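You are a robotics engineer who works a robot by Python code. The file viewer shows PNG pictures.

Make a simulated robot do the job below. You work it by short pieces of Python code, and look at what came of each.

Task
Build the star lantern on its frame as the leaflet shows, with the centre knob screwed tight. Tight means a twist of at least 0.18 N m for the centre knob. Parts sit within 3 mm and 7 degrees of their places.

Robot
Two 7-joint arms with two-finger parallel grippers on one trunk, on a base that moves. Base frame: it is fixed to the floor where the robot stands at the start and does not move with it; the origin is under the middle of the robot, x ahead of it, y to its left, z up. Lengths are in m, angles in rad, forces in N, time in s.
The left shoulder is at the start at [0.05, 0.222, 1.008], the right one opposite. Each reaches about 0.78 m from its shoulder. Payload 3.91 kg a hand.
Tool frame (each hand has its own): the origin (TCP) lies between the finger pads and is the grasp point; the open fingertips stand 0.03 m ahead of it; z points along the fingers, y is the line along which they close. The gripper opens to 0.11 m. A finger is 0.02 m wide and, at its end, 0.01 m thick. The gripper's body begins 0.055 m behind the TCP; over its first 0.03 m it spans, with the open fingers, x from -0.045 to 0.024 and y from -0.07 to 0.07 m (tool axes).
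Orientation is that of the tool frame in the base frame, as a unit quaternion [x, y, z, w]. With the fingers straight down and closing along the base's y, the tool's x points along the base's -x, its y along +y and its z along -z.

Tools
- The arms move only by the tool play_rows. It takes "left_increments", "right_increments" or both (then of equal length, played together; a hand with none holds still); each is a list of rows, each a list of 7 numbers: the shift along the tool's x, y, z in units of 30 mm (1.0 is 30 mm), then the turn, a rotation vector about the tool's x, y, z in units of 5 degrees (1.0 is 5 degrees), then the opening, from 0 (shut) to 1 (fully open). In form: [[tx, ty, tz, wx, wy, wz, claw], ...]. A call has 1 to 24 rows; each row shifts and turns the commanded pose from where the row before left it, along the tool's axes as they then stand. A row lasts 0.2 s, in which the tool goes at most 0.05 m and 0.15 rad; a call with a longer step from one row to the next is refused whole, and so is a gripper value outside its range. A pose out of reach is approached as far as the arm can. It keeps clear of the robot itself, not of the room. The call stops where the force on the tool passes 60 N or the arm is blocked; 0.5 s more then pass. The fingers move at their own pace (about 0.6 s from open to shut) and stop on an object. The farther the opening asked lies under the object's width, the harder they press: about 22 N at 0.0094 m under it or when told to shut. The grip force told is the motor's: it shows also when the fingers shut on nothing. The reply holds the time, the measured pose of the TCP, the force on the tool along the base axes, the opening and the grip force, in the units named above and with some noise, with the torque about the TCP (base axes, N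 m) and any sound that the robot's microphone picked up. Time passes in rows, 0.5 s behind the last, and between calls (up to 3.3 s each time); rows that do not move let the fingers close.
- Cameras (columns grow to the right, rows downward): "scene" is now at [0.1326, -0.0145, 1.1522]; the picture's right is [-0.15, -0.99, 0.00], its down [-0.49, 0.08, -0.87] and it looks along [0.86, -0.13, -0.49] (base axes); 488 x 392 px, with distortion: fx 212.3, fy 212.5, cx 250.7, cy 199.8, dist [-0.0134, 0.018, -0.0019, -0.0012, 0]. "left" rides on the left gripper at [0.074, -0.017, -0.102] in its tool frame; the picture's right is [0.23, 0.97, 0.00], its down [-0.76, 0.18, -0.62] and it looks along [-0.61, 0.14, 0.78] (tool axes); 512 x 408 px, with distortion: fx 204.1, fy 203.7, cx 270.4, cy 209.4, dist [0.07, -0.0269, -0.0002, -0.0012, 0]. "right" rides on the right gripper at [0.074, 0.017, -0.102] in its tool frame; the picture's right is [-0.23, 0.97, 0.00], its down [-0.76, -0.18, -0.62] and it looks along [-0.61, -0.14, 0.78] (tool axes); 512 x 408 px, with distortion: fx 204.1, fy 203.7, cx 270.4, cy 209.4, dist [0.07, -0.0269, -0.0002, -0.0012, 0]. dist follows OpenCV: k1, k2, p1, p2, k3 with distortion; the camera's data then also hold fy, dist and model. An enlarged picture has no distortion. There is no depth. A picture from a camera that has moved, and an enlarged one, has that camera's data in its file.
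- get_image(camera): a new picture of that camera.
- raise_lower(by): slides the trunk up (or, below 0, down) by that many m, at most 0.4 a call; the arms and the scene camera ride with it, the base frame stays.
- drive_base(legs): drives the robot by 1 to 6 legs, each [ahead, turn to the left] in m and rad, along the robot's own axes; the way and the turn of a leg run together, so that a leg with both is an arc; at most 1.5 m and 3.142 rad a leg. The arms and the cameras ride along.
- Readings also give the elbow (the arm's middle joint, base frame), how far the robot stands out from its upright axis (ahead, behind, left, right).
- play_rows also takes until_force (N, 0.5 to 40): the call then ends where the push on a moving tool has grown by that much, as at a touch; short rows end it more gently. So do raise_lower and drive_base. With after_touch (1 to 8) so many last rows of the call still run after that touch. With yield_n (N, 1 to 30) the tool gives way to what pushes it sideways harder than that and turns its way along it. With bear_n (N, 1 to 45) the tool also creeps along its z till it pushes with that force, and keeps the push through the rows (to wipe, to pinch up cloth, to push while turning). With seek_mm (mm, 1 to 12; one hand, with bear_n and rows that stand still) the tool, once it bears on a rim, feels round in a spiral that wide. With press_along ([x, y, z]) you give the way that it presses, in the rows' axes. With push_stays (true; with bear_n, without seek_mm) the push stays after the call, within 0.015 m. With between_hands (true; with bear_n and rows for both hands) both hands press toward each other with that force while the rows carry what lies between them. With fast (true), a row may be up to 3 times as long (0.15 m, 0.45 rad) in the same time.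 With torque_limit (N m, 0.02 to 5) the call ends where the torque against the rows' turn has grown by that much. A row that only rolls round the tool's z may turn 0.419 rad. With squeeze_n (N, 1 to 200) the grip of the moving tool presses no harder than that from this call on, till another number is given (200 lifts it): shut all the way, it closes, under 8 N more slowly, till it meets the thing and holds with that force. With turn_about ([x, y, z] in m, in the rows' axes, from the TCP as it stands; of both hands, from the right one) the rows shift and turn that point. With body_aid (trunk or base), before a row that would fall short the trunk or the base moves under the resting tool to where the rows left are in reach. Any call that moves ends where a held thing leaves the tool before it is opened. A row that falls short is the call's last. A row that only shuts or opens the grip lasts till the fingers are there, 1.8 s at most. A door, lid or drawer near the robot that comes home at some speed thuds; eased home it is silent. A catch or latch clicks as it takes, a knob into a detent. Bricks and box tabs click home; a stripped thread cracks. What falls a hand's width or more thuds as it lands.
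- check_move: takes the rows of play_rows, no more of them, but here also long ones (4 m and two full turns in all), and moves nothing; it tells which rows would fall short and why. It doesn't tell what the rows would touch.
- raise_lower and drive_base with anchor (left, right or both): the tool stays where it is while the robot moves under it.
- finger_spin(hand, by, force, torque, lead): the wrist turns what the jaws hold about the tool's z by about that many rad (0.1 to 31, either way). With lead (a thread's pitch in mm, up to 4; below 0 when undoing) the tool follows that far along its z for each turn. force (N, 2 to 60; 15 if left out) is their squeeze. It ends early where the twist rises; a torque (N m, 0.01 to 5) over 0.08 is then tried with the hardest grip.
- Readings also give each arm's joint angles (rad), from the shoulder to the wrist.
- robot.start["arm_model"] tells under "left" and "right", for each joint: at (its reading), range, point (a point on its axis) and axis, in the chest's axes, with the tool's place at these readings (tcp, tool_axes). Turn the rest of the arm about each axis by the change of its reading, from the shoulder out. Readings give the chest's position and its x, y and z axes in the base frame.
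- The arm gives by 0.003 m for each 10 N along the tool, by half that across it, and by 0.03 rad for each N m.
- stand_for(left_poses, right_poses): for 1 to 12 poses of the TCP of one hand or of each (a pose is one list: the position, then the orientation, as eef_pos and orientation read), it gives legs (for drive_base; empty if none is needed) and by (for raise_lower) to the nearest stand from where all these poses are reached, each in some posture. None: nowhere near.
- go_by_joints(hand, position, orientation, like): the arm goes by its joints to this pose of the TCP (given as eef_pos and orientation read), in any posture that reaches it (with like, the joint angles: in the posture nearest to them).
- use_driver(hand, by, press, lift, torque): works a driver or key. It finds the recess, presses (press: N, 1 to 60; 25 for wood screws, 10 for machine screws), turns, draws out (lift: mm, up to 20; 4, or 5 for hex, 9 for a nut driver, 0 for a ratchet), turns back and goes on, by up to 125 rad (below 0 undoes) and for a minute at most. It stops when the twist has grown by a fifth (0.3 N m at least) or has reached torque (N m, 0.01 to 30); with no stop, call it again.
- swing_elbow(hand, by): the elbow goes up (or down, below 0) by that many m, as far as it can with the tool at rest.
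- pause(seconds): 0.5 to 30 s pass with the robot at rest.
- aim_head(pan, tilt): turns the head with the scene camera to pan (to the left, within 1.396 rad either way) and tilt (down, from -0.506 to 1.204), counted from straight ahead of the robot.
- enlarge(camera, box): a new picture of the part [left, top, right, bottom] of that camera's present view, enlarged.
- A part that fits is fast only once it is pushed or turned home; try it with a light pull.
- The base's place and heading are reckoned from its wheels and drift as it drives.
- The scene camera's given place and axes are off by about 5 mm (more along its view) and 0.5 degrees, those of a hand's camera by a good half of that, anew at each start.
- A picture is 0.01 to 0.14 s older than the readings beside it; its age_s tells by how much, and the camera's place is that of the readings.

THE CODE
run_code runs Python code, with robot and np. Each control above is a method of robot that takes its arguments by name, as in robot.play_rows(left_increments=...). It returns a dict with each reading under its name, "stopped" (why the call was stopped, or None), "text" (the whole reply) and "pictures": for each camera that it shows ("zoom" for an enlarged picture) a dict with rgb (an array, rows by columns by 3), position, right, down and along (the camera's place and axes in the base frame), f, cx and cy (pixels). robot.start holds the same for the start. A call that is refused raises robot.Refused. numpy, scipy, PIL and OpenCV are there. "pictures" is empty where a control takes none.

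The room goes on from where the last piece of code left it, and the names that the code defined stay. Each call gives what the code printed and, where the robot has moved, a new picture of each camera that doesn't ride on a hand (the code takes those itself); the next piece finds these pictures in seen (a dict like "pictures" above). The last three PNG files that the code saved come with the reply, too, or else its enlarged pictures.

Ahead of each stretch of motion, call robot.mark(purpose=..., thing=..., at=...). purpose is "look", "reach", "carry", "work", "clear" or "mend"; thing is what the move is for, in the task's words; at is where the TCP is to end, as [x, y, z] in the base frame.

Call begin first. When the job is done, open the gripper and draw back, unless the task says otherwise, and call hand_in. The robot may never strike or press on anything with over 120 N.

Request:
begin()

```text
The code runs in /workdir/runs/start0.
clock: 0.0
left_eef_pos: [0.413, 0.2161, 0.9969]
left_orientation: [0.0, 1.0, 0.0, 0.0]
left_ft_force: [0.5, 0.2, -0.6]
left_torque: [0.02, -0.02, -0.01]
left_finger_gap: 0.1102
left_gripper_force: 0.1
left_joint angles: [1.785, 0.82, -1.244, 1.759, 1.827, -2.011, 1.021]
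left_elbow: [0.2606, 0.4278, 1.0607]
right_eef_pos: [0.3847, -0.1219, 1.0173]
right_orientation: [-0.001, 1.0, 0.0, 0.0]
right_ft_force: [-0.2, -0.6, -1.4]
right_torque: [-0.01, -0.01, 0.02]
right_finger_gap: 0.1098
right_gripper_force: 0.1
right_joint angles: [1.815, 0.565, -1.197, 1.768, -1.241, 2.011, -1.826]
right_elbow: [0.3017, -0.3666, 1.0769]
trunk travel left (down, up): [-0.25, 0.232]
robot x, y, heading: [-0.0002, -0.0046, 0.0]
stands out: [0.459, 0.293, 0.496, 0.434]
chest position: [0.0003, -0.0007, 1.0087]
chest axes: [[1.0, 0.0, 0.0], [0.0, 1.0, 0.0], [0.0, 0.0, 1.0]]
head pan, tilt: [-0.155, 0.515]
at 0 s; pictures: scene
```

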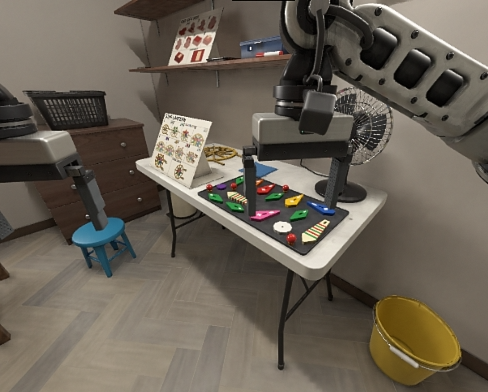

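```python
from PIL import Image
import cv2, json
print(robot.start.keys())
print(robot.start['arm_model'])
def save(p,name,scale=1):
    im=Image.fromarray(np.asarray(p['rgb']).astype('uint8'))
    if scale!=1: im=im.resize((int(im.width*scale),int(im.height*scale)),Image.LANCZOS)
    im.save(name)
r=robot.enlarge(camera='scene',box=[140,105,225,195]); print(r['text']); z1=r['pictures']['zoom']; print({k:(v if k!='rgb' else v.shape) for k,v in z1.items()})
save(z1,'a.png')
r=robot.enlarge(camera='scene',box=[190,130,360,265]); z2=r['pictures']['zoom'];save(z2,'b.png')
r=robot.enlarge(camera='scene',box=[160,0,240,75]); z3=r['pictures']['zoom'];save(z3,'c.png')
```

```text
dict_keys(['stopped', 'text', 'clock', 'left_eef_pos', 'left_orientation', 'left_ft_force', 'left_torque', 'left_finger_gap', 'left_gripper_force', 'left_joint angles', 'left_elbow', 'right_eef_pos', 'right_orientation', 'right_ft_force', 'right_torque', 'right_finger_gap', 'right_gripper_force', 'right_joint angles', 'right_elbow', 'trunk travel left (down, up)', 'robot x, y, heading', 'stands out', 'chest position', 'chest axes', 'head pan, tilt', 'pictures', 'arm_model'])
{'left': {'at': [1.78512, 0.81996, -1.24442, 1.75894, 1.82649, -2.0101, 1.02137], 'range': [[-1.15192, 2.96706], [-0.40143, 2.56563], [-2.56563, 2.56563], [0.03491, 2.51327], [-2.86234, 2.86234], [-2.00713, 2.00713], [-3.00197, 3.00197]], 'point': [[0.05, 0.1578, 0.0], [0.05, 0.2222, 0.0], [0.1095, 0.2875, 0.013], [0.2606, 0.4269, 0.0524], [0.3195, 0.3677, 0.0962], [0.4122, 0.2166, 0.1795], [0.4122, 0.2166, 0.1245]], 'axis': [[0.0, -1.0, 0.0], [-0.2127, 0.0, 0.9771], [-0.6666, -0.7311, -0.1451], [0.4306, -0.2188, -0.8756], [-0.473, 0.7716, -0.4254], [-0.8526, -0.5226, 0.0002], [0.0001, 0.0002, 1.0]], 'slides': [False, False, False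, False, False, False, False], 'tcp': [0.4121, 0.2166, -0.0105], 'tool_axes': [[-1.0, -0.0005, 0.0001], [-0.0005, 1.0, -0.0002], [-0.0001, -0.0002, -1.0]]}, 'right': {'at': [1.81567, 0.56584, -1.19782, 1.76802, -1.24041, 2.00992, -1.82527], 'range': [[-1.15192, 2.96706], [-0.40143, 2.56563], [-2.56563, 2.56563], [0.03491, 2.51327], [-2.86234, 2.86234], [-2.00713, 2.00713], [-3.00197, 3.00197]], 'point': [[0.05, -0.1578, 0.0], [0.05, -0.2222, 0.0], [0.1231, -0.2701, 0.0183], [0.3016, -0.3661, 0.0704], [0.3403, -0.2928, 0.1154], [0.3849, -0.1212, 0.1987], [0.3849, -0.1212, 0.1437]], 'axis': [[0.0, -1.0, 0.0], [0.2424, 0.0, -0.9702], [0.8189, -0.5362, 0.2046], [-0.4152, -0.3076, 0.8561], [0.2279, 0.8759, 0.4252], [-0.9678, 0.2518, 0.0], [0.0, 0.0, -1.0]], 'slides': [False, False, False, False, False, False, False], 'tcp': [0.3849, -0.1212, 0.0087], 'tool_axes': [[-1.0, 0.0, 0.0], [0.0, 1.0, 0.0], [0.0, 0.0, -1.0]]}}
4.35 times; it has an f, cx and cy of its own
{'position': array([ 0.1326, -0.0145,  1.1522]), 'right': array([-0.1547, -0.988 ,  0.    ]), 'down': array([-0.4862,  0.0761, -0.8705]), 'along': array([ 0.8601, -0.1347, -0.4921]), 'f': 924.3, 'cx': 540.9, 'cy': 412.1, 'age_s': 0.049, 'rgb': (392, 488, 3)}
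at 0 s; pictures: a.png, b.png, c.png
```

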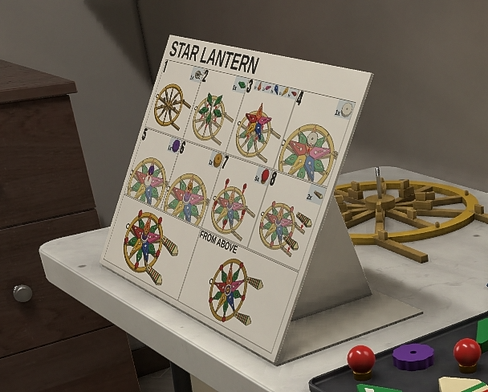

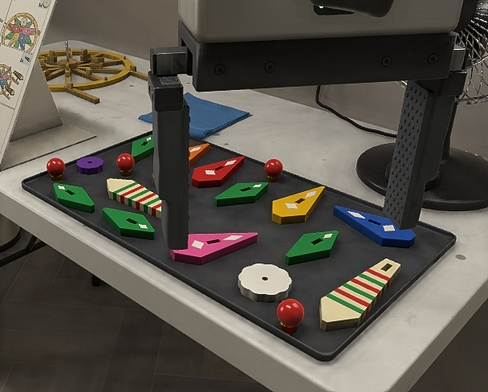

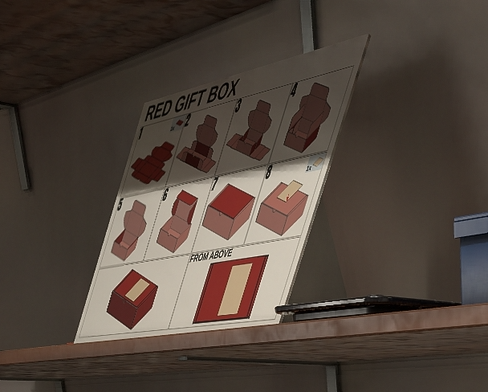

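```python
r=robot.get_image(camera='scene'); S=r['pictures']['scene']; print({k:(v if k!='rgb' else v.shape) for k,v in S.items()})
save(S,'a.png',2.5)
def ray(p,u,v):
    f=p['f']; fy=p.get('fy',f)
    if 'dist' in p and p['dist'] is not None:
        K=np.array([[f,0,p['cx']],[0,fy,p['cy']],[0,0,1.]])
        x,y=cv2.undistortPointsIter(np.array([[[u,v]]],float),K,np.array(p['dist'],float),None,None,(cv2.TERM_CRITERIA_COUNT|cv2.TERM_CRITERIA_EPS,50,1e-9))[0,0]
    else: x,y=(u-p['cx'])/f,(v-p['cy'])/fy
    d=np.array(p['right'])*x+np.array(p['down'])*y+np.array(p['along'])
    return d/np.linalg.norm(d)
def onz(p,u,v,z):
    d=ray(p,u,v); o=np.array(p['position']); return o+d*(z-o[2])/d[2]
def proj(p,X):
    X=np.atleast_2d(np.array(X,float))-np.array(p['position'])
    c=np.stack([X@np.array(p['right']),X@np.array(p['down']),X@np.array(p['along'])],1)
    f=p['f']; fy=p.get('fy',f)
    K=np.array([[f,0,p['cx']],[0,fy,p['cy']],[0,0,1.]])
    d=np.array(p['dist'],float) if p.get('dist') is not None else np.zeros(5)
    return cv2.projectPoints(c,np.zeros(3),np.zeros(3),K,d)[0][:,0]
for n,(u,v) in dict(leg1=(281,368),leg2=(331,299),leg3=(173,256)).items(): print(n,onz(S,u,v,0))
for z in (0.7,0.75):
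  for n,(u,v) in dict(c1=(312,272),c2=(387,195),c3=(136,162),frame=(222,151),mat1=(303,255),mat2=(349,211),mat3=(197,194)).items(): print(z,n,onz(S,u,v,z).round(3))
r=robot.enlarge(camera='scene',box=[150,110,215,162]); save(r['pictures']['zoom'],'b.png',2)
r=robot.enlarge(camera='scene',box=[190,125,255,177]); save(r['pictures']['zoom'],'c.png',2)
```

```text
{'position': array([ 0.1326, -0.0145,  1.1522]), 'right': array([-0.1547, -0.988 ,  0.    ]), 'down': array([-0.4862,  0.0761, -0.8705]), 'along': array([ 0.8601, -0.1347, -0.4921]), 'f': 212.3, 'cx': 250.7, 'cy': 199.8, 'fy': 212.5, 'dist': array([-0.0134,  0.018 , -0.0019, -0.0012,  0.    ]), 'model': 'radial', 'age_s': 0.049, 'rgb': (392, 488, 3)}
leg1 [ 0.57066327 -0.22497592  0.        ]
leg2 [ 0.8648319 -0.6218247  0.       ]
leg3 [1.38773257 0.38003879 0.        ]
0.7 c1 [ 0.504 -0.241  0.7  ]
0.7 c2 [ 0.87  -0.754  0.7  ]
0.7 c3 [1.512 0.502 0.7  ]
0.7 frame [ 1.668 -0.043  0.7  ]
0.7 mat1 [ 0.57 -0.24  0.7 ]
0.7 mat2 [ 0.773 -0.51   0.7  ]
0.7 mat3 [1.013 0.095 0.7  ]
0.75 c1 [ 0.463 -0.216  0.75 ]
0.75 c2 [ 0.788 -0.672  0.75 ]
0.75 c3 [1.359 0.445 0.75 ]
0.75 frame [ 1.498 -0.04   0.75 ]
0.75 mat1 [ 0.521 -0.215  0.75 ]
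0.75 mat2 [ 0.702 -0.455  0.75 ]
0.75 mat3 [0.916 0.083 0.75 ]
at 0 s; pictures: a.png, b.png, c.png
```

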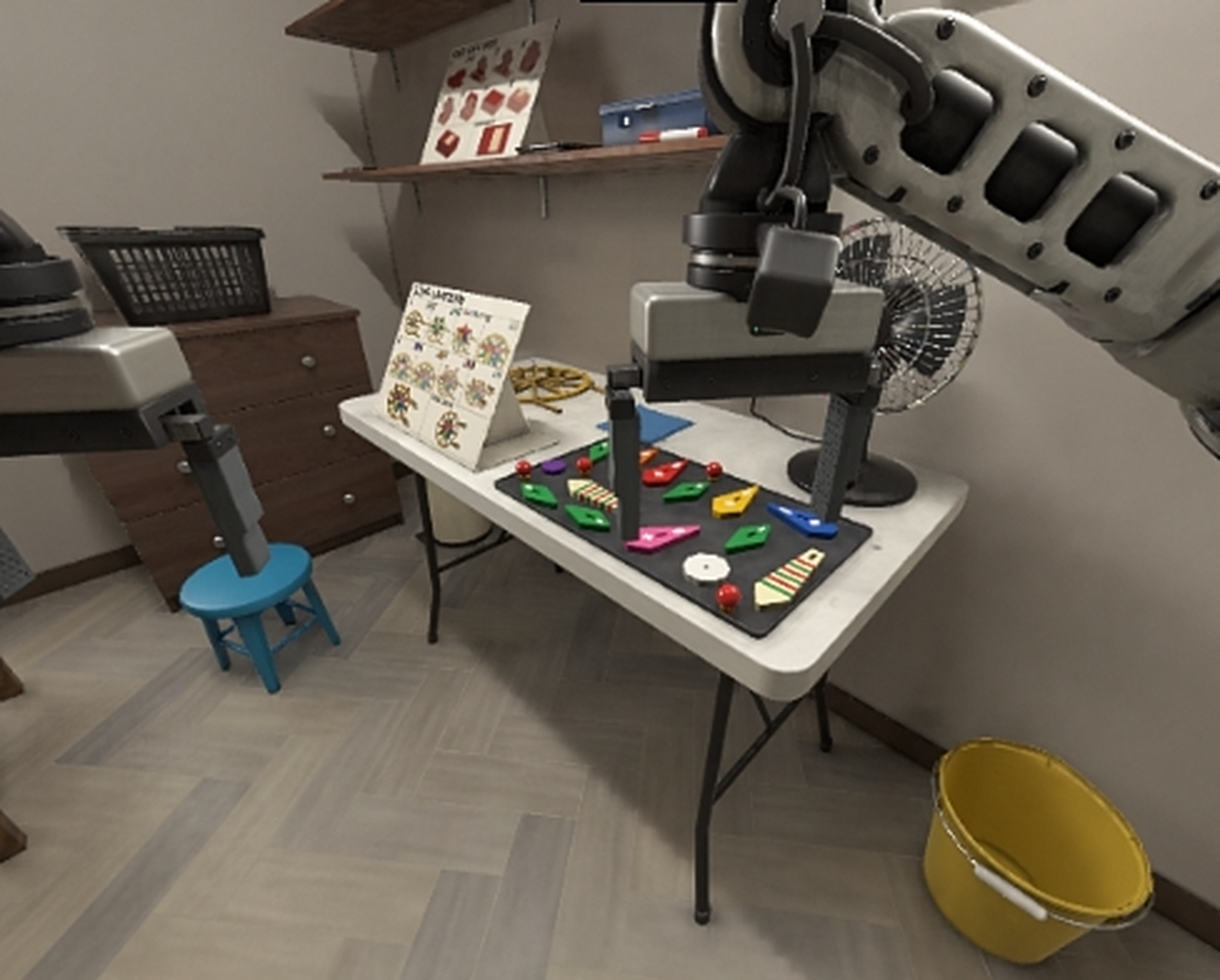

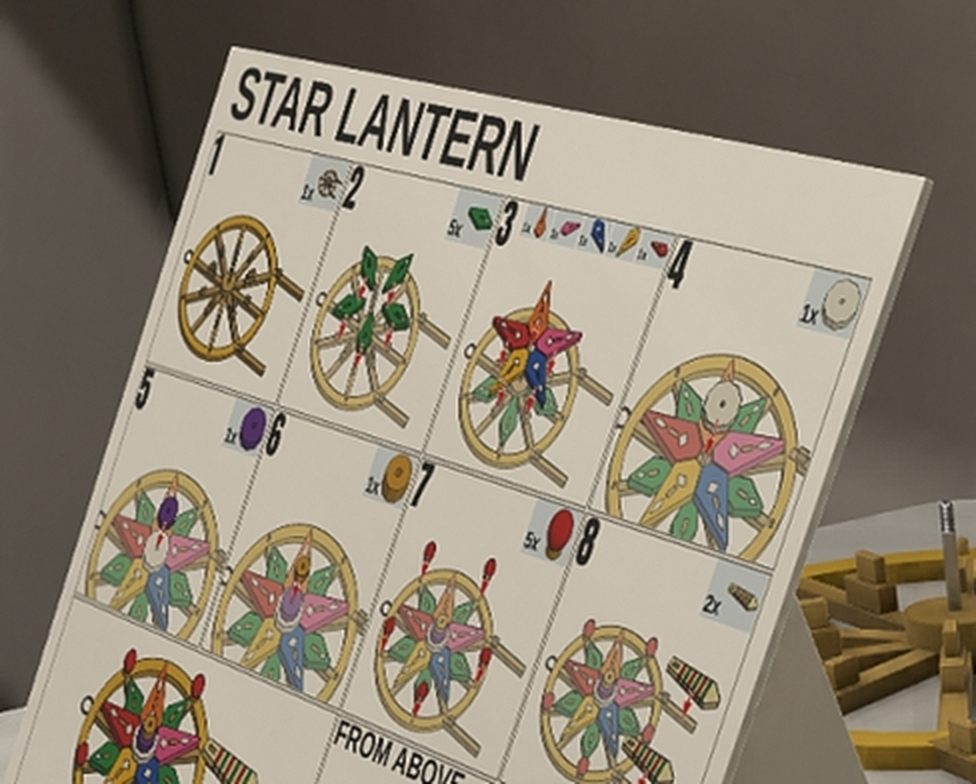

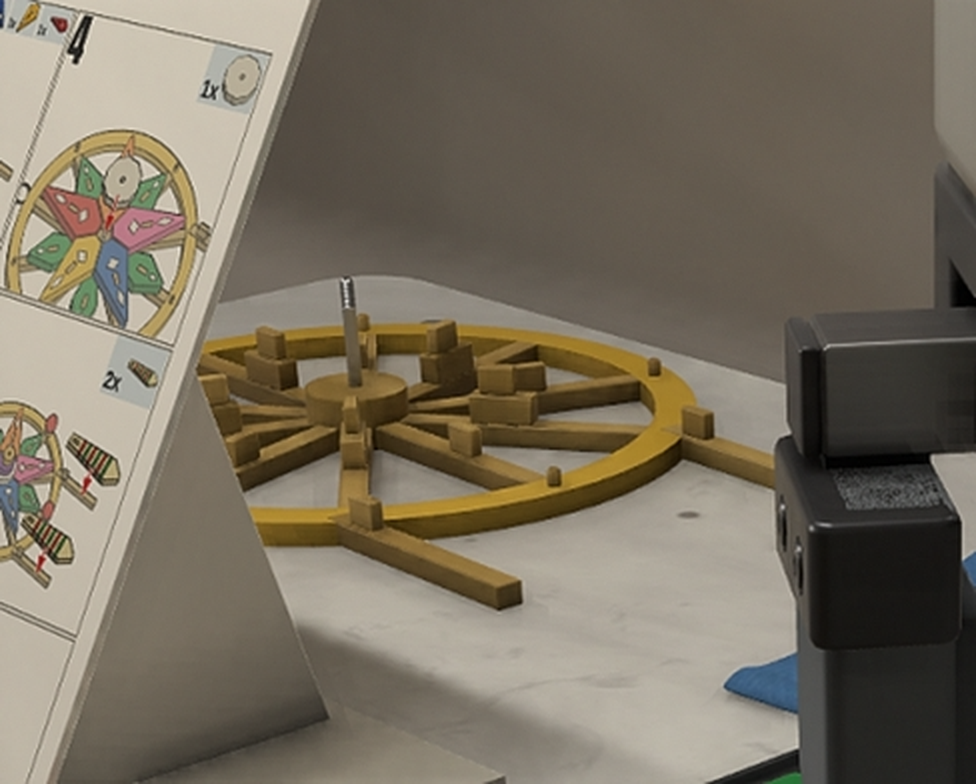

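```python
L=robot.get_image(camera='left')['pictures']['left']; R=robot.get_image(camera='right')['pictures']['right']
save(L,'a.png',2); save(R,'b.png',2)
for p in (L,R): print({k:(v if k!='rgb' else v.shape) for k,v in p.items()})
```

```text
{'position': array([0.3387, 0.1994, 1.1004]), 'right': array([-2.274e-01,  9.738e-01, -8.000e-04]), 'down': array([0.7619, 0.1784, 0.6226]), 'along': array([ 0.6064,  0.1409, -0.7826]), 'f': 204.1, 'cx': 270.4, 'cy': 209.4, 'fy': 203.7, 'dist': array([ 0.07  , -0.0269, -0.0002, -0.0012,  0.    ]), 'model': 'radial', 'age_s': 0.051, 'rgb': (408, 512, 3)}
{'position': array([ 0.3109, -0.102 ,  1.12  ]), 'right': array([0.2286, 0.9735, 0.0014]), 'down': array([ 0.7614, -0.1797,  0.6228]), 'along': array([ 0.6066, -0.1413, -0.7824]), 'f': 204.1, 'cx': 270.4, 'cy': 209.4, 'fy': 203.7, 'dist': array([ 0.07  , -0.0269, -0.0002, -0.0012,  0.    ]), 'model': 'radial', 'age_s': 0.025, 'rgb': (408, 512, 3)}
at 0 s; pictures: a.png, b.png
```

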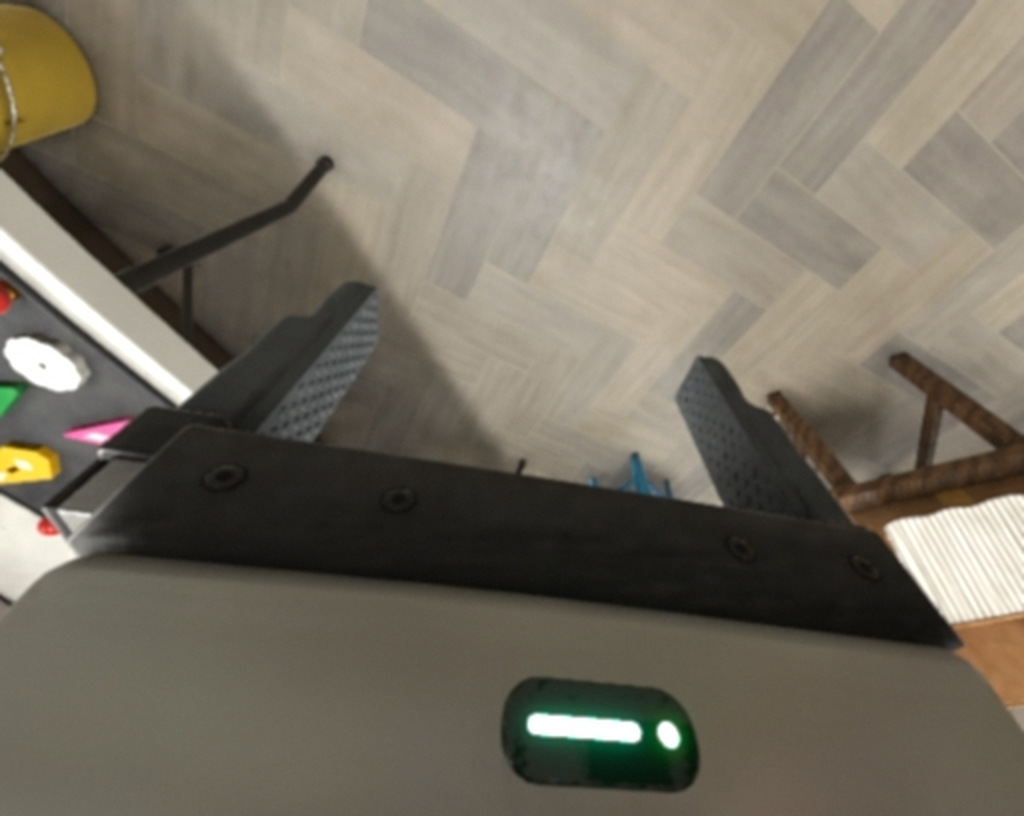

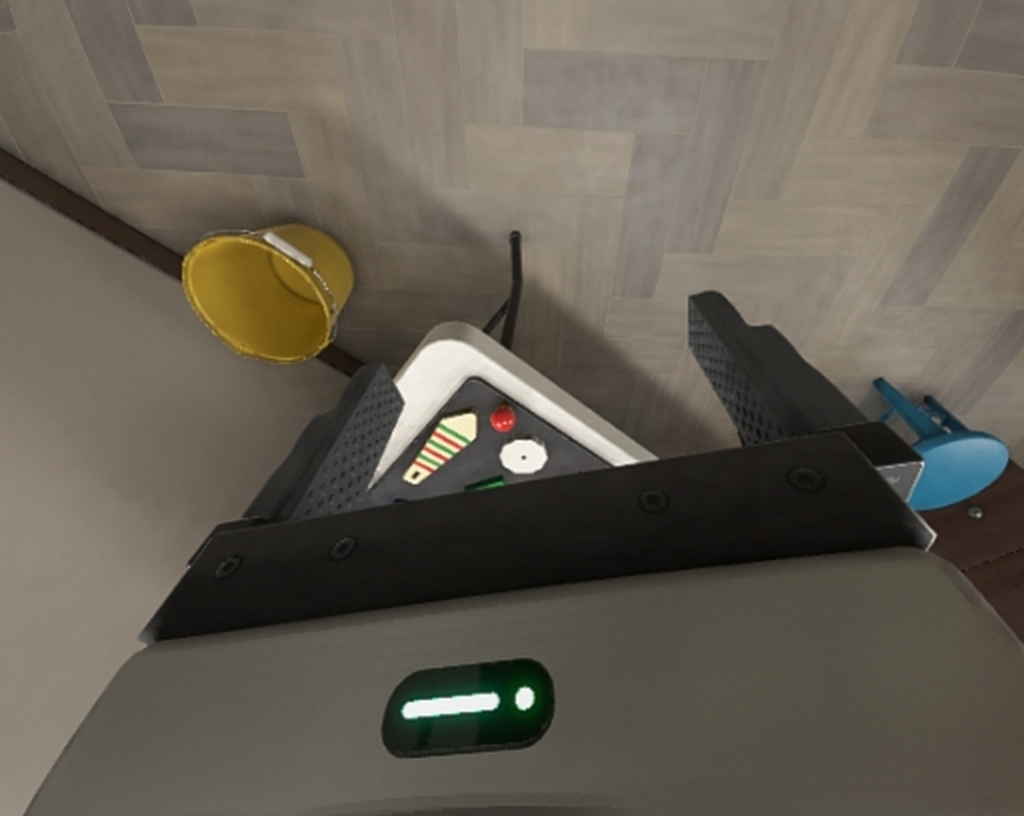

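```python
def tri(obs):
    A=np.zeros((3,3));b=np.zeros(3)
    for p,u,v in obs:
        d=ray(p,u,v);M=np.eye(3)-np.outer(d,d);A+=M;b+=M@np.array(p['position'])
    X=np.linalg.solve(A,b)
    return X,[np.round(proj(p,X)[0]-[u,v],1) for p,u,v in obs]
print(tri([(z2,265,278),(L,21.5,182.5),(R,261.7,228.3)]))
print(tri([(z2,290,312),(R,251,208.8)]))
for z in (0.72,0.73,0.74):
  P={n:onz(S,u/2.5,v/2.5,z) for n,(u,v) in dict(e1=(740,650),e2=(360,417),r1=(830,642),r2=(960,497),b1=(900,463),b2=(700,400),l1=(345,402),leafL=(374,413),leafR=(476,470),leafB=(558,442),frame=(547,385)).items()}
  print(z,{k:v[:2].round(3) for k,v in P.items()})
  d=P['e2']-P['e1'];print(np.degrees(np.arctan2(d[1],d[0])))
```

```text
(array([ 0.6426285 , -0.198185  ,  0.75976887]), [array([ 3.5, -2.7]), array([ 1.5, -1. ]), array([ 1.2, -0.2])])
(array([ 0.58286126, -0.20682038,  0.75609384]), [array([3.8, 0.7]), array([1.6, 0.3])])
0.72 {'e1': array([ 0.535, -0.204]), 'e2': array([1.358, 0.409]), 'r1': array([ 0.531, -0.308]), 'r2': array([ 0.809, -0.685]), 'b1': array([ 0.945, -0.665]), 'b2': array([ 1.354, -0.389]), 'l1': array([1.472, 0.473]), 'leafL': array([1.381, 0.384]), 'leafR': array([1.039, 0.123]), 'leafB': array([ 1.146, -0.031]), 'frame': array([ 1.534, -0.018])}
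36.68131250779783
0.73 {'e1': array([ 0.526, -0.2  ]), 'e2': array([1.33 , 0.399]), 'r1': array([ 0.521, -0.302]), 'r2': array([ 0.793, -0.67 ]), 'b1': array([ 0.927, -0.65 ]), 'b2': array([ 1.325, -0.381]), 'l1': array([1.441, 0.462]), 'leafL': array([1.352, 0.375]), 'leafR': array([1.018, 0.12 ]), 'leafB': array([ 1.122, -0.03 ]), 'frame': array([ 1.502, -0.018])}
36.68131250779783
0.74 {'e1': array([ 0.516, -0.195]), 'e2': array([1.301, 0.389]), 'r1': array([ 0.512, -0.295]), 'r2': array([ 0.777, -0.654]), 'b1': array([ 0.908, -0.634]), 'b2': array([ 1.297, -0.372]), 'l1': array([1.41 , 0.451]), 'leafL': array([1.323, 0.366]), 'leafR': array([0.997, 0.117]), 'leafB': array([ 1.099, -0.03 ]), 'frame': array([ 1.469, -0.018])}
36.681312507797834
at 0 s; pictures: none, as the robot has not moved
```

```python
th=np.radians(36.7); U=np.array([np.cos(th),np.sin(th)]); N=np.array([np.sin(th),-np.cos(th)]); O=np.array([0.516,-0.195])
def ad(X): X=np.array(X)[:2]-O; return np.array([X@U,X@N]).round(3)
for n,(u,v) in dict(dresL=(172,612),dresR=(400,535),stool1=(273,692),stool2=(337,645),stool3=(224,670),wallL=(0,615),wallL2=(140,562),bin=(455,546),leg1=(702,922),leg2=(827,750),leg3=(433,641),leg4=(558,573),wallB=(940,768),wallB2=(1219,925),w1=(15,690),w2=(15,850)).items():
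    X=onz(S,u/2.5,v/2.5,0);print(n,X.round(2),ad(X))
print(ad([0,0]))
r=robot.enlarge(camera='scene',box=[60,90,260,250]); save(r['pictures']['zoom'],'a.png',2)
r=robot.enlarge(camera='scene',box=[145,140,210,192]); save(r['pictures']['zoom'],'b.png',2)
```

```text
dresL [1.64 1.22 0.  ] [ 1.75 -0.46]
dresR [2.  0.6 0. ] [1.666 0.252]
stool1 [1.25 0.77 0.  ] [ 1.168 -0.335]
stool2 [1.41 0.66 0.  ] [ 1.226 -0.149]
stool3 [1.36 0.94 0.  ] [ 1.351 -0.406]
wallL [1.71 1.72 0.  ] [ 2.108 -0.822]
wallL2 [1.96 1.49 0.  ] [ 2.162 -0.487]
bin [1.89 0.37 0.  ] [1.442 0.365]
leg1 [ 0.57 -0.22  0.  ] [0.025 0.054]
leg2 [ 0.86 -0.62  0.  ] [0.022 0.544]
leg3 [1.38 0.38 0.  ] [1.038 0.059]
leg4 [ 1.66 -0.01  0.  ] [1.03  0.534]
wallB [ 0.77 -0.86  0.  ] [-0.188  0.684]
wallB2 [ 0.44 -1.14  0.  ] [-0.629  0.714]
w1 [1.37 1.44 0.  ] [ 1.663 -0.796]
w2 [0.92 1.1  0.  ] [ 1.098 -0.798]
[-0.297 -0.465]
at 0 s; pictures: a.png, b.png
```

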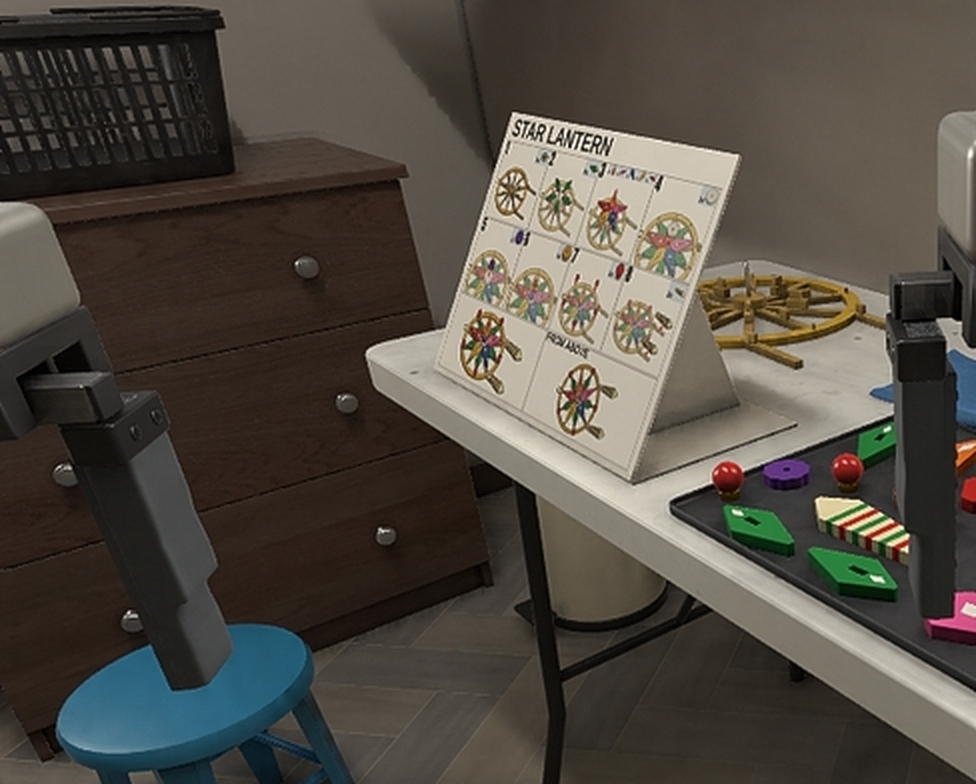

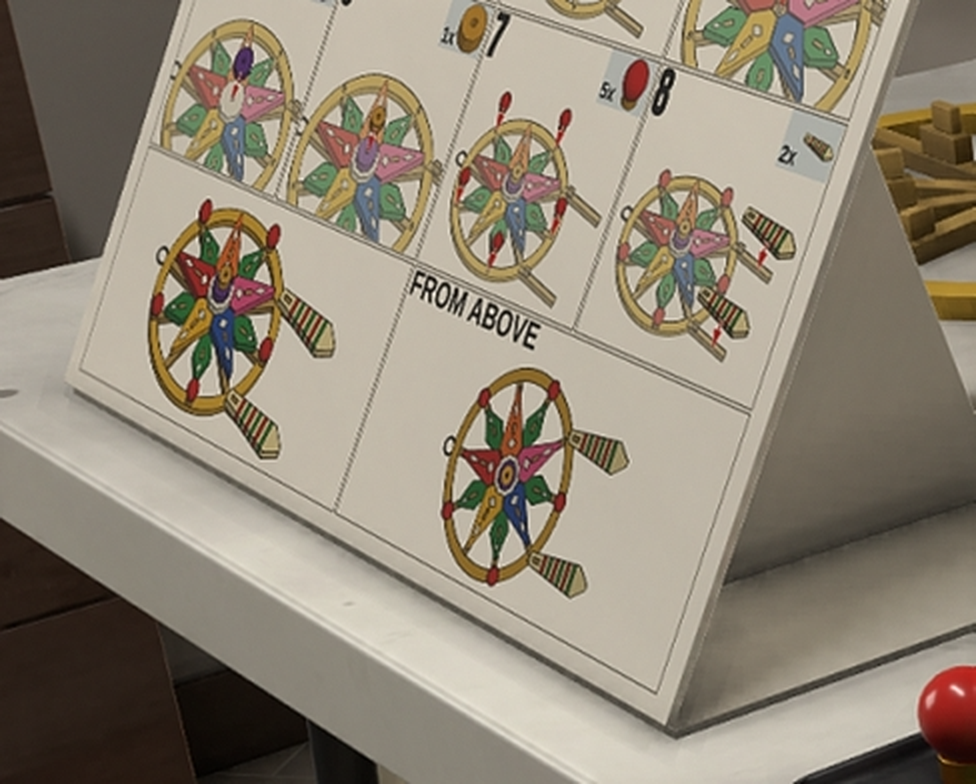

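```python
def onplane(p,u,v,n,c):
    d=ray(p,u,v);o=np.array(p['position']);n=np.array(n);return o+d*(c-n@o)/(n@d)
U3=np.r_[U,0];N3=np.r_[N,0]
Z=robot.enlarge(camera='scene',box=[60,90,260,250])['pictures']['zoom']
for n,(u,v) in dict(bl=(434,367),br=(630,481),back=(797,425),sup=(739,405)).items():
    X=onz(Z,u/2,v/2,0.742);print(n,ad(X))
for n,(u,v),a in [('tr',(740,154),0.572),('tl',(513,112),0.98)]:
    X=onplane(Z,u/2,v/2,U3,a+O@U);print(n,ad(X),X[2])
Z2=robot.enlarge(camera='scene',box=[190,125,255,177])['pictures']['zoom']
for n,(u,v,z) in dict(hub=(356,388,0.765),rimR=(697,405,0.75),rimN=(330,520,0.75),rimF=(400,325,.75),tail=(505,585,0.75),p1=(554,482,0.75),p2=(654,372,0.75),p3=(362,327,0.75),t1=(366,525,.75),t2=(697,433,.75),corner=(380,277,.74)).items():
    X=onz(Z2,u/2,v/2,z);print(n,ad(X))
X=onz(Z2,356/2,388/2,0.765);Y=onplane(Z2,347/2,278/2,U3,X@U3);print(Y)
# fan, shelf
for n,(u,v) in dict(fanbase=(853,477),cloth=(650,425)).items():
    X=onz(S,u/2.5,v/2.5,0.75);print(n,ad(X))
for n,(u,v),d in [('shelfR',(720,140),0.48),('shelfL',(325,175),0.48),('shelfwall',(545,178),0.69),('fantop',(890,217),0.46),('fanL',(800,310),0.46)]:
    X=onplane(S,u/2.5,v/2.5,N3,d+O@N);print(n,ad(X),X[2])
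```

```text
bl [0.979 0.031]
br [0.568 0.03 ]
back [0.559 0.213]
sup [0.642 0.204]
tr [0.572 0.181] 0.9992108145121911
tl [0.98  0.178] 0.9966758204119115
hub [0.88  0.398]
rimR [0.798 0.515]
rimN [0.789 0.315]
rimF [0.988 0.503]
tail [0.684 0.316]
p1 [0.762 0.405]
p2 [0.848 0.535]
p3 [0.998 0.489]
t1 [0.774 0.321]
t2 [0.769 0.488]
corner [1.094 0.571]
[1.46024756 0.01146366 0.81071795]
fanbase [0.081 0.453]
cloth [0.481 0.389]
shelfR [0.422 0.48 ] 1.2357871039940054
shelfL [2.175 0.48 ] 1.2238688176790655
shelfwall [1.157 0.69 ] 1.2019063769758176
fantop [0.115 0.46 ] 1.130928169061641
fanL [0.226 0.46 ] 0.997216302716206
at 0 s; pictures: 012_zoom.png, 013_zoom.png
```

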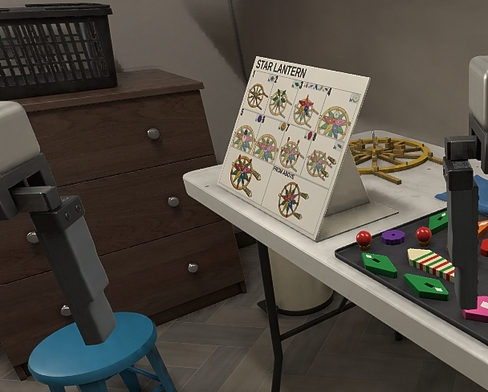

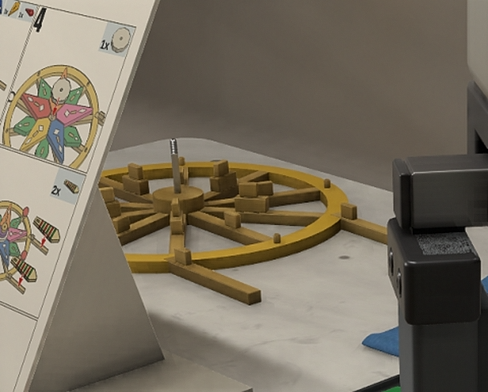

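```python
from scipy.spatial.transform import Rotation as Rot
for p in (L,R):
    for u in (0,128,256,384,511): print(onz(p,u,0,0).round(2),onz(p,u,0,0.3).round(2))
def T2B(d,a): return O+U*a+N*d
def qdown(yaw):  # yaw: direction (base) of tool -x
    return (Rot.from_euler('z',yaw)*Rot.from_quat([0,1,0,0])).as_quat()
yawN=np.arctan2(N[1],N[0])
for pts in ([(0.41,0.89)],[(0.41,0.89),(0.535,0.85),(0.49,1.0)],[(0.41,0.89),(0.2,0.3)]):
  poses=[list(np.r_[T2B(d,a),0.79,qdown(yawN+0.5)]) for d,a in pts]
  for h in ('left_poses','right_poses'):
    try:
        r=robot.stand_for(**{h:poses}); print(pts,h,r['text'])
    except Exception as e: print(e)
```

```text
[ 0.43 -0.84  0.  ] [ 0.4  -0.56  0.3 ]
[ 0.35 -0.34  0.  ] [ 0.34 -0.19  0.3 ]
[0.24 0.12 0.  ] [0.26 0.14 0.3 ]
[0.13 0.58 0.  ] [0.19 0.48 0.3 ]
[0.   1.05 0.  ] [0.09 0.82 0.3 ]
[-0.08 -1.09  0.  ] [ 0.02 -0.82  0.3 ]
[ 0.08 -0.59  0.  ] [ 0.14 -0.46  0.3 ]
[ 0.18 -0.13  0.  ] [ 0.22 -0.12  0.3 ]
[0.29 0.34 0.  ] [0.3  0.22 0.3 ]
[0.39 0.83 0.  ] [0.37 0.58 0.3 ]
[(0.41, 0.89)] left_poses legs: [[0.0, 0.394], [0.975, 0.0], [0.0, -1.965]]
by: 0.0
[(0.41, 0.89)] right_poses legs: [[0.0, 0.405], [1.1424, 0.0], [0.0, -0.405]]
by: 0.0
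[(0.41, 0.89), (0.535, 0.85), (0.49, 1.0)] left_poses legs: [[0.0, 0.367], [1.0446, 0.0], [0.0, -1.937]]
by: 0.0
[(0.41, 0.89), (0.535, 0.85), (0.49, 1.0)] right_poses legs: [[0.0, 0.405], [1.1424, 0.0], [0.0, 0.119]]
by: 0.0
[(0.41, 0.89), (0.2, 0.3)] left_poses legs: [[0.0, 0.349], [0.8779, 0.0], [0.0, -1.92]]
by: 0.0
[(0.41, 0.89), (0.2, 0.3)] right_poses legs: [[0.0, 0.405], [1.1424, 0.0], [0.0, -0.405]]
by: 0.0
at 0 s; pictures: scene
```

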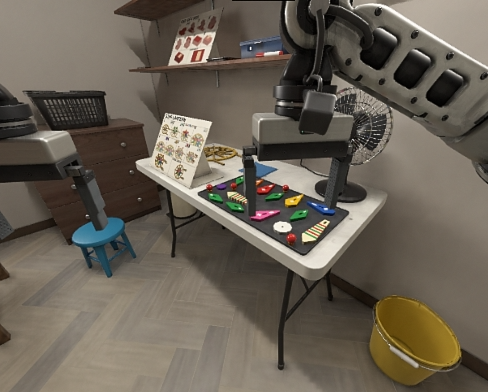

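```python
import re,ast
def legs_end(legs,x=0,y=-0.0046,h=0):
    for s,t in legs:
        if abs(t)<1e-6: x+=s*np.cos(h);y+=s*np.sin(h)
        else:
            r=s/t; x+=r*(np.sin(h+t)-np.sin(h)); y+=-r*(np.cos(h+t)-np.cos(h))
        h+=t
    return x,y,h
for pts in ([(0.3,0.6)],[(0.45,0.6)],[(0.5,0.6)],[(0.55,0.6)],[(0.6,0.6)],[(0.65,0.6)],[(0.7,0.6)],[(0.8,0.6)],[(0.41,0.89),(0.535,0.85),(0.49,1.0),(0.1,0.1),(0.3,0.1)],[(0.41,0.89),(0.1,0.1),(0.3,0.1)]):
  poses=[list(np.r_[T2B(d,a),0.79,qdown(yawN+0.5)]) for d,a in pts]
  for h in ('left_poses','right_poses'):
    try:
        r=robot.stand_for(**{h:poses})
        if r.get('legs'):
            x,y,hh=legs_end(r['legs']); print(pts,h,'a,d',ad([x,y]),'psi',round(np.degrees(hh-yawN)),r['by'])
        else: print(pts,h,r['text'])
    except Exception as e: print(e)
```

```text
[(0.3, 0.6)] left_poses a,d [ 0.271 -0.222] psi -7 0.0
[(0.3, 0.6)] right_poses a,d [ 0.376 -0.238] psi 53 0.0
[(0.45, 0.6)] left_poses a,d [ 0.436 -0.193] psi -37 0.0
[(0.45, 0.6)] right_poses a,d [ 0.436 -0.193] psi 68 0.0
[(0.5, 0.6)] left_poses a,d [ 0.436 -0.193] psi -37 0.0
[(0.5, 0.6)] right_poses a,d [ 0.436 -0.193] psi 83 0.0
[(0.55, 0.6)] left_poses legs: None
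by: None
[(0.55, 0.6)] right_poses a,d [ 0.436 -0.193] psi 83 0.0
[(0.6, 0.6)] left_poses legs: None
by: None
[(0.6, 0.6)] right_poses legs: None
by: None
[(0.65, 0.6)] left_poses legs: None
by: None
[(0.65, 0.6)] right_poses legs: None
by: None
[(0.7, 0.6)] left_poses legs: None
by: None
[(0.7, 0.6)] right_poses legs: None
by: None
[(0.8, 0.6)] left_poses legs: None
by: None
[(0.8, 0.6)] right_poses legs: None
by: None
[(0.41, 0.89), (0.535, 0.85), (0.49, 1.0), (0.1, 0.1), (0.3, 0.1)] left_poses legs: None
by: None
[(0.41, 0.89), (0.535, 0.85), (0.49, 1.0), (0.1, 0.1), (0.3, 0.1)] right_poses legs: None
by: None
[(0.41, 0.89), (0.1, 0.1), (0.3, 0.1)] left_poses legs: None
by: None
[(0.41, 0.89), (0.1, 0.1), (0.3, 0.1)] right_poses a,d [ 0.541 -0.209] psi 68 0.0
at 0 s; pictures: scene
```

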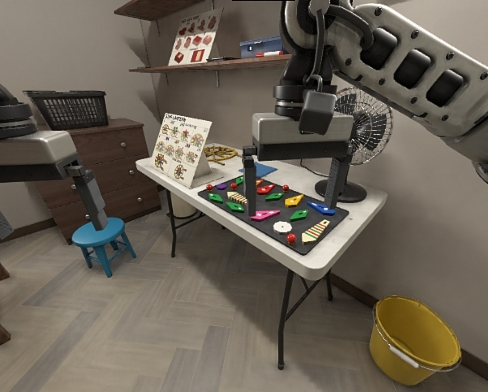

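```python
robot.mark(purpose='look',thing='room between the base and the table',at=[0.385,-0.122,1.017])
r=robot.aim_head(pan=-0.155,tilt=1.2); print(r['text'])
S1=robot.get_image(camera='scene')['pictures']['scene']; save(S1,'a.png',2.5); print(S1['position'])
```

```text
clock: 1.5
left_eef_pos: [0.413, 0.2161, 0.9969]
left_orientation: [0.0, 1.0, 0.0, 0.0]
left_ft_force: [-0.3, -1.3, 0.1]
left_torque: [-0.03, 0.0, 0.02]
left_finger_gap: 0.1102
left_gripper_force: 0.0
left_joint angles: [1.785, 0.82, -1.244, 1.759, 1.827, -2.011, 1.021]
left_elbow: [0.2606, 0.4278, 1.0607]
right_eef_pos: [0.3847, -0.122, 1.0173]
right_orientation: [-0.001, 1.0, 0.0, 0.0]
right_ft_force: [-0.1, 0.5, 0.4]
right_torque: [0.0, 0.0, 0.04]
right_finger_gap: 0.1098
right_gripper_force: 0.1
right_joint angles: [1.815, 0.565, -1.197, 1.768, -1.241, 2.011, -1.826]
right_elbow: [0.3017, -0.3666, 1.0769]
trunk travel left (down, up): [-0.25, 0.232]
robot x, y, heading: [-0.0002, -0.0046, 0.0]
stands out: [0.459, 0.293, 0.496, 0.434]
chest position: [0.0003, -0.0007, 1.0087]
chest axes: [[1.0, 0.0, 0.0], [0.0, 1.0, 0.0], [0.0, 0.0, 1.0]]
head pan, tilt: [-0.155, 1.199]
[ 0.0966 -0.0089  1.0984]
at 1 s; pictures: scene, a.png
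```

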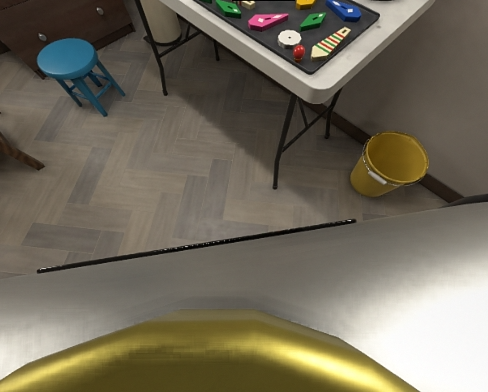

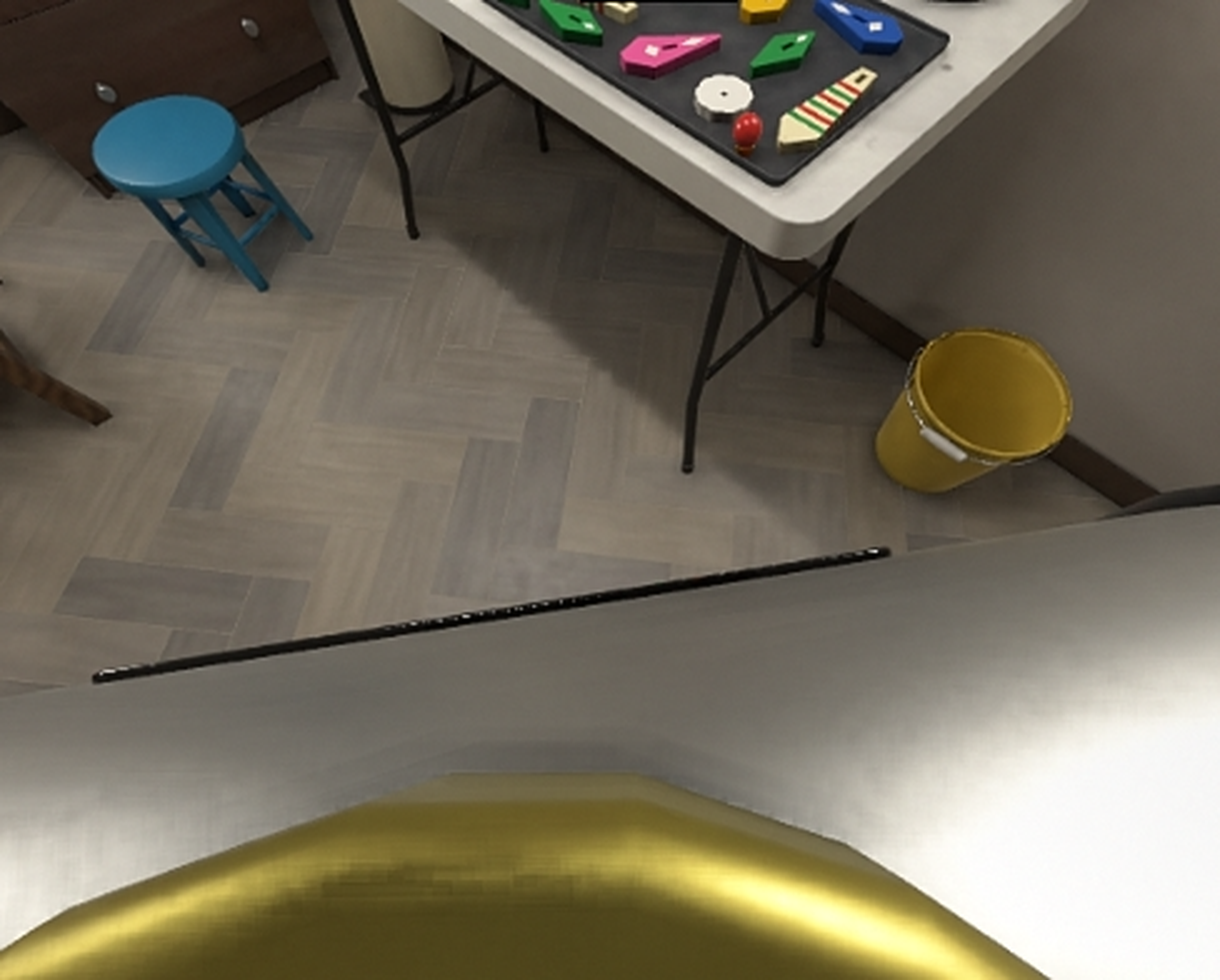

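```python
parts0=dict(b1=(56,167),b2=(125,162),b3=(274,168),b4=(290,312),purple=(90,163),g1=(145,146),g2=(73,195),g3=(128,220),g4=(241,191),g5=(312,243),orange=(185,152),red=(217,170),yellow=(298,202),blue=(372,222),pink=(215,245),white=(265,279),t1=(135,195),t2=(360,293))
for k,(u,v) in parts0.items(): print(k,ad(onz(z2,u,v,0.757))[::-1])
AM=robot.start['arm_model']
def rodr(a,t):
    K=np.array([[0,-a[2],a[1]],[a[2],0,-a[0]],[-a[1],a[0],0]]);return np.eye(3)+np.sin(t)*K+(1-np.cos(t))*K@K
class Arm:
    def __init__(s,h):
        m=AM[h];s.h=h;s.at=np.array(m['at']);s.lo,s.hi=np.array(m['range']).T;s.p=np.array(m['point']);s.ax=np.array(m['axis']);s.ax/=np.linalg.norm(s.ax,axis=1)[:,None]
        s.tcp=np.array(m['tcp']);s.R=Rot.from_matrix(np.array(m['tool_axes']).T).as_matrix()
    def fk(s,q):
        R=np.eye(3);t=np.zeros(3);P=[];A=[]
        for i in range(7):
            P.append(R@s.p[i]+t);A.append(R@s.ax[i])
            Ri=rodr(s.ax[i],q[i]-s.at[i]);t=R@(s.p[i]-Ri@s.p[i])+t;R=R@Ri
        return R@s.tcp+t,R@s.R,np.array(P),np.array(A)
arms={h:Arm(h) for h in('left','right')}
for h in arms:
    p,Rm,P,A=arms[h].fk(np.zeros(7));print(h,p.round(3));print(Rm.round(2));print(P.round(3));print(A.round(2))
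```

```text
b1 [0.079 0.486]
b2 [0.161 0.426]
b3 [0.301 0.255]
b4 [0.047 0.049]
purple [0.122 0.461]
g1 [0.222 0.447]
g2 [0.044 0.4  ]
g3 [0.052 0.298]
g4 [0.211 0.245]
g5 [0.169 0.104]
orange [0.25  0.387]
red [0.237 0.31 ]
yellow [0.24  0.172]
blue [0.262 0.077]
pink [0.086 0.183]
white [0.073 0.1  ]
t1 [0.102 0.34 ]
t2 [0.123 0.015]
left [ 0.05   0.222 -0.776]
[[-1. -0.  0.]
 [-0.  1.  0.]
 [-0.  0. -1.]]
[[ 0.05   0.158  0.   ]
 [ 0.05   0.222  0.   ]
 [ 0.05   0.222 -0.089]
 [ 0.07   0.222 -0.298]
 [ 0.05   0.222 -0.39 ]
 [ 0.05   0.222 -0.586]
 [ 0.05   0.222 -0.641]]
[[ 0. -1.  0.]
 [ 1.  0.  0.]
 [-0. -0.  1.]
 [ 0. -1. -0.]
 [-0. -0.  1.]
 [ 0. -1. -0.]
 [-0. -0.  1.]]
right [ 0.05  -0.222 -0.776]
[[-1. -0.  0.]
 [-0.  1.  0.]
 [-0.  0. -1.]]
[[ 0.05  -0.158  0.   ]
 [ 0.05  -0.222  0.   ]
 [ 0.05  -0.222 -0.089]
 [ 0.07  -0.222 -0.298]
 [ 0.05  -0.222 -0.39 ]
 [ 0.05  -0.222 -0.586]
 [ 0.05  -0.222 -0.641]]
[[ 0. -1.  0.]
 [-1.  0.  0.]
 [-0. -0. -1.]
 [ 0. -1.  0.]
 [ 0.  0. -1.]
 [ 0. -1. -0.]
 [ 0.  0. -1.]]
at 1 s; pictures: none, as the robot has not moved
```

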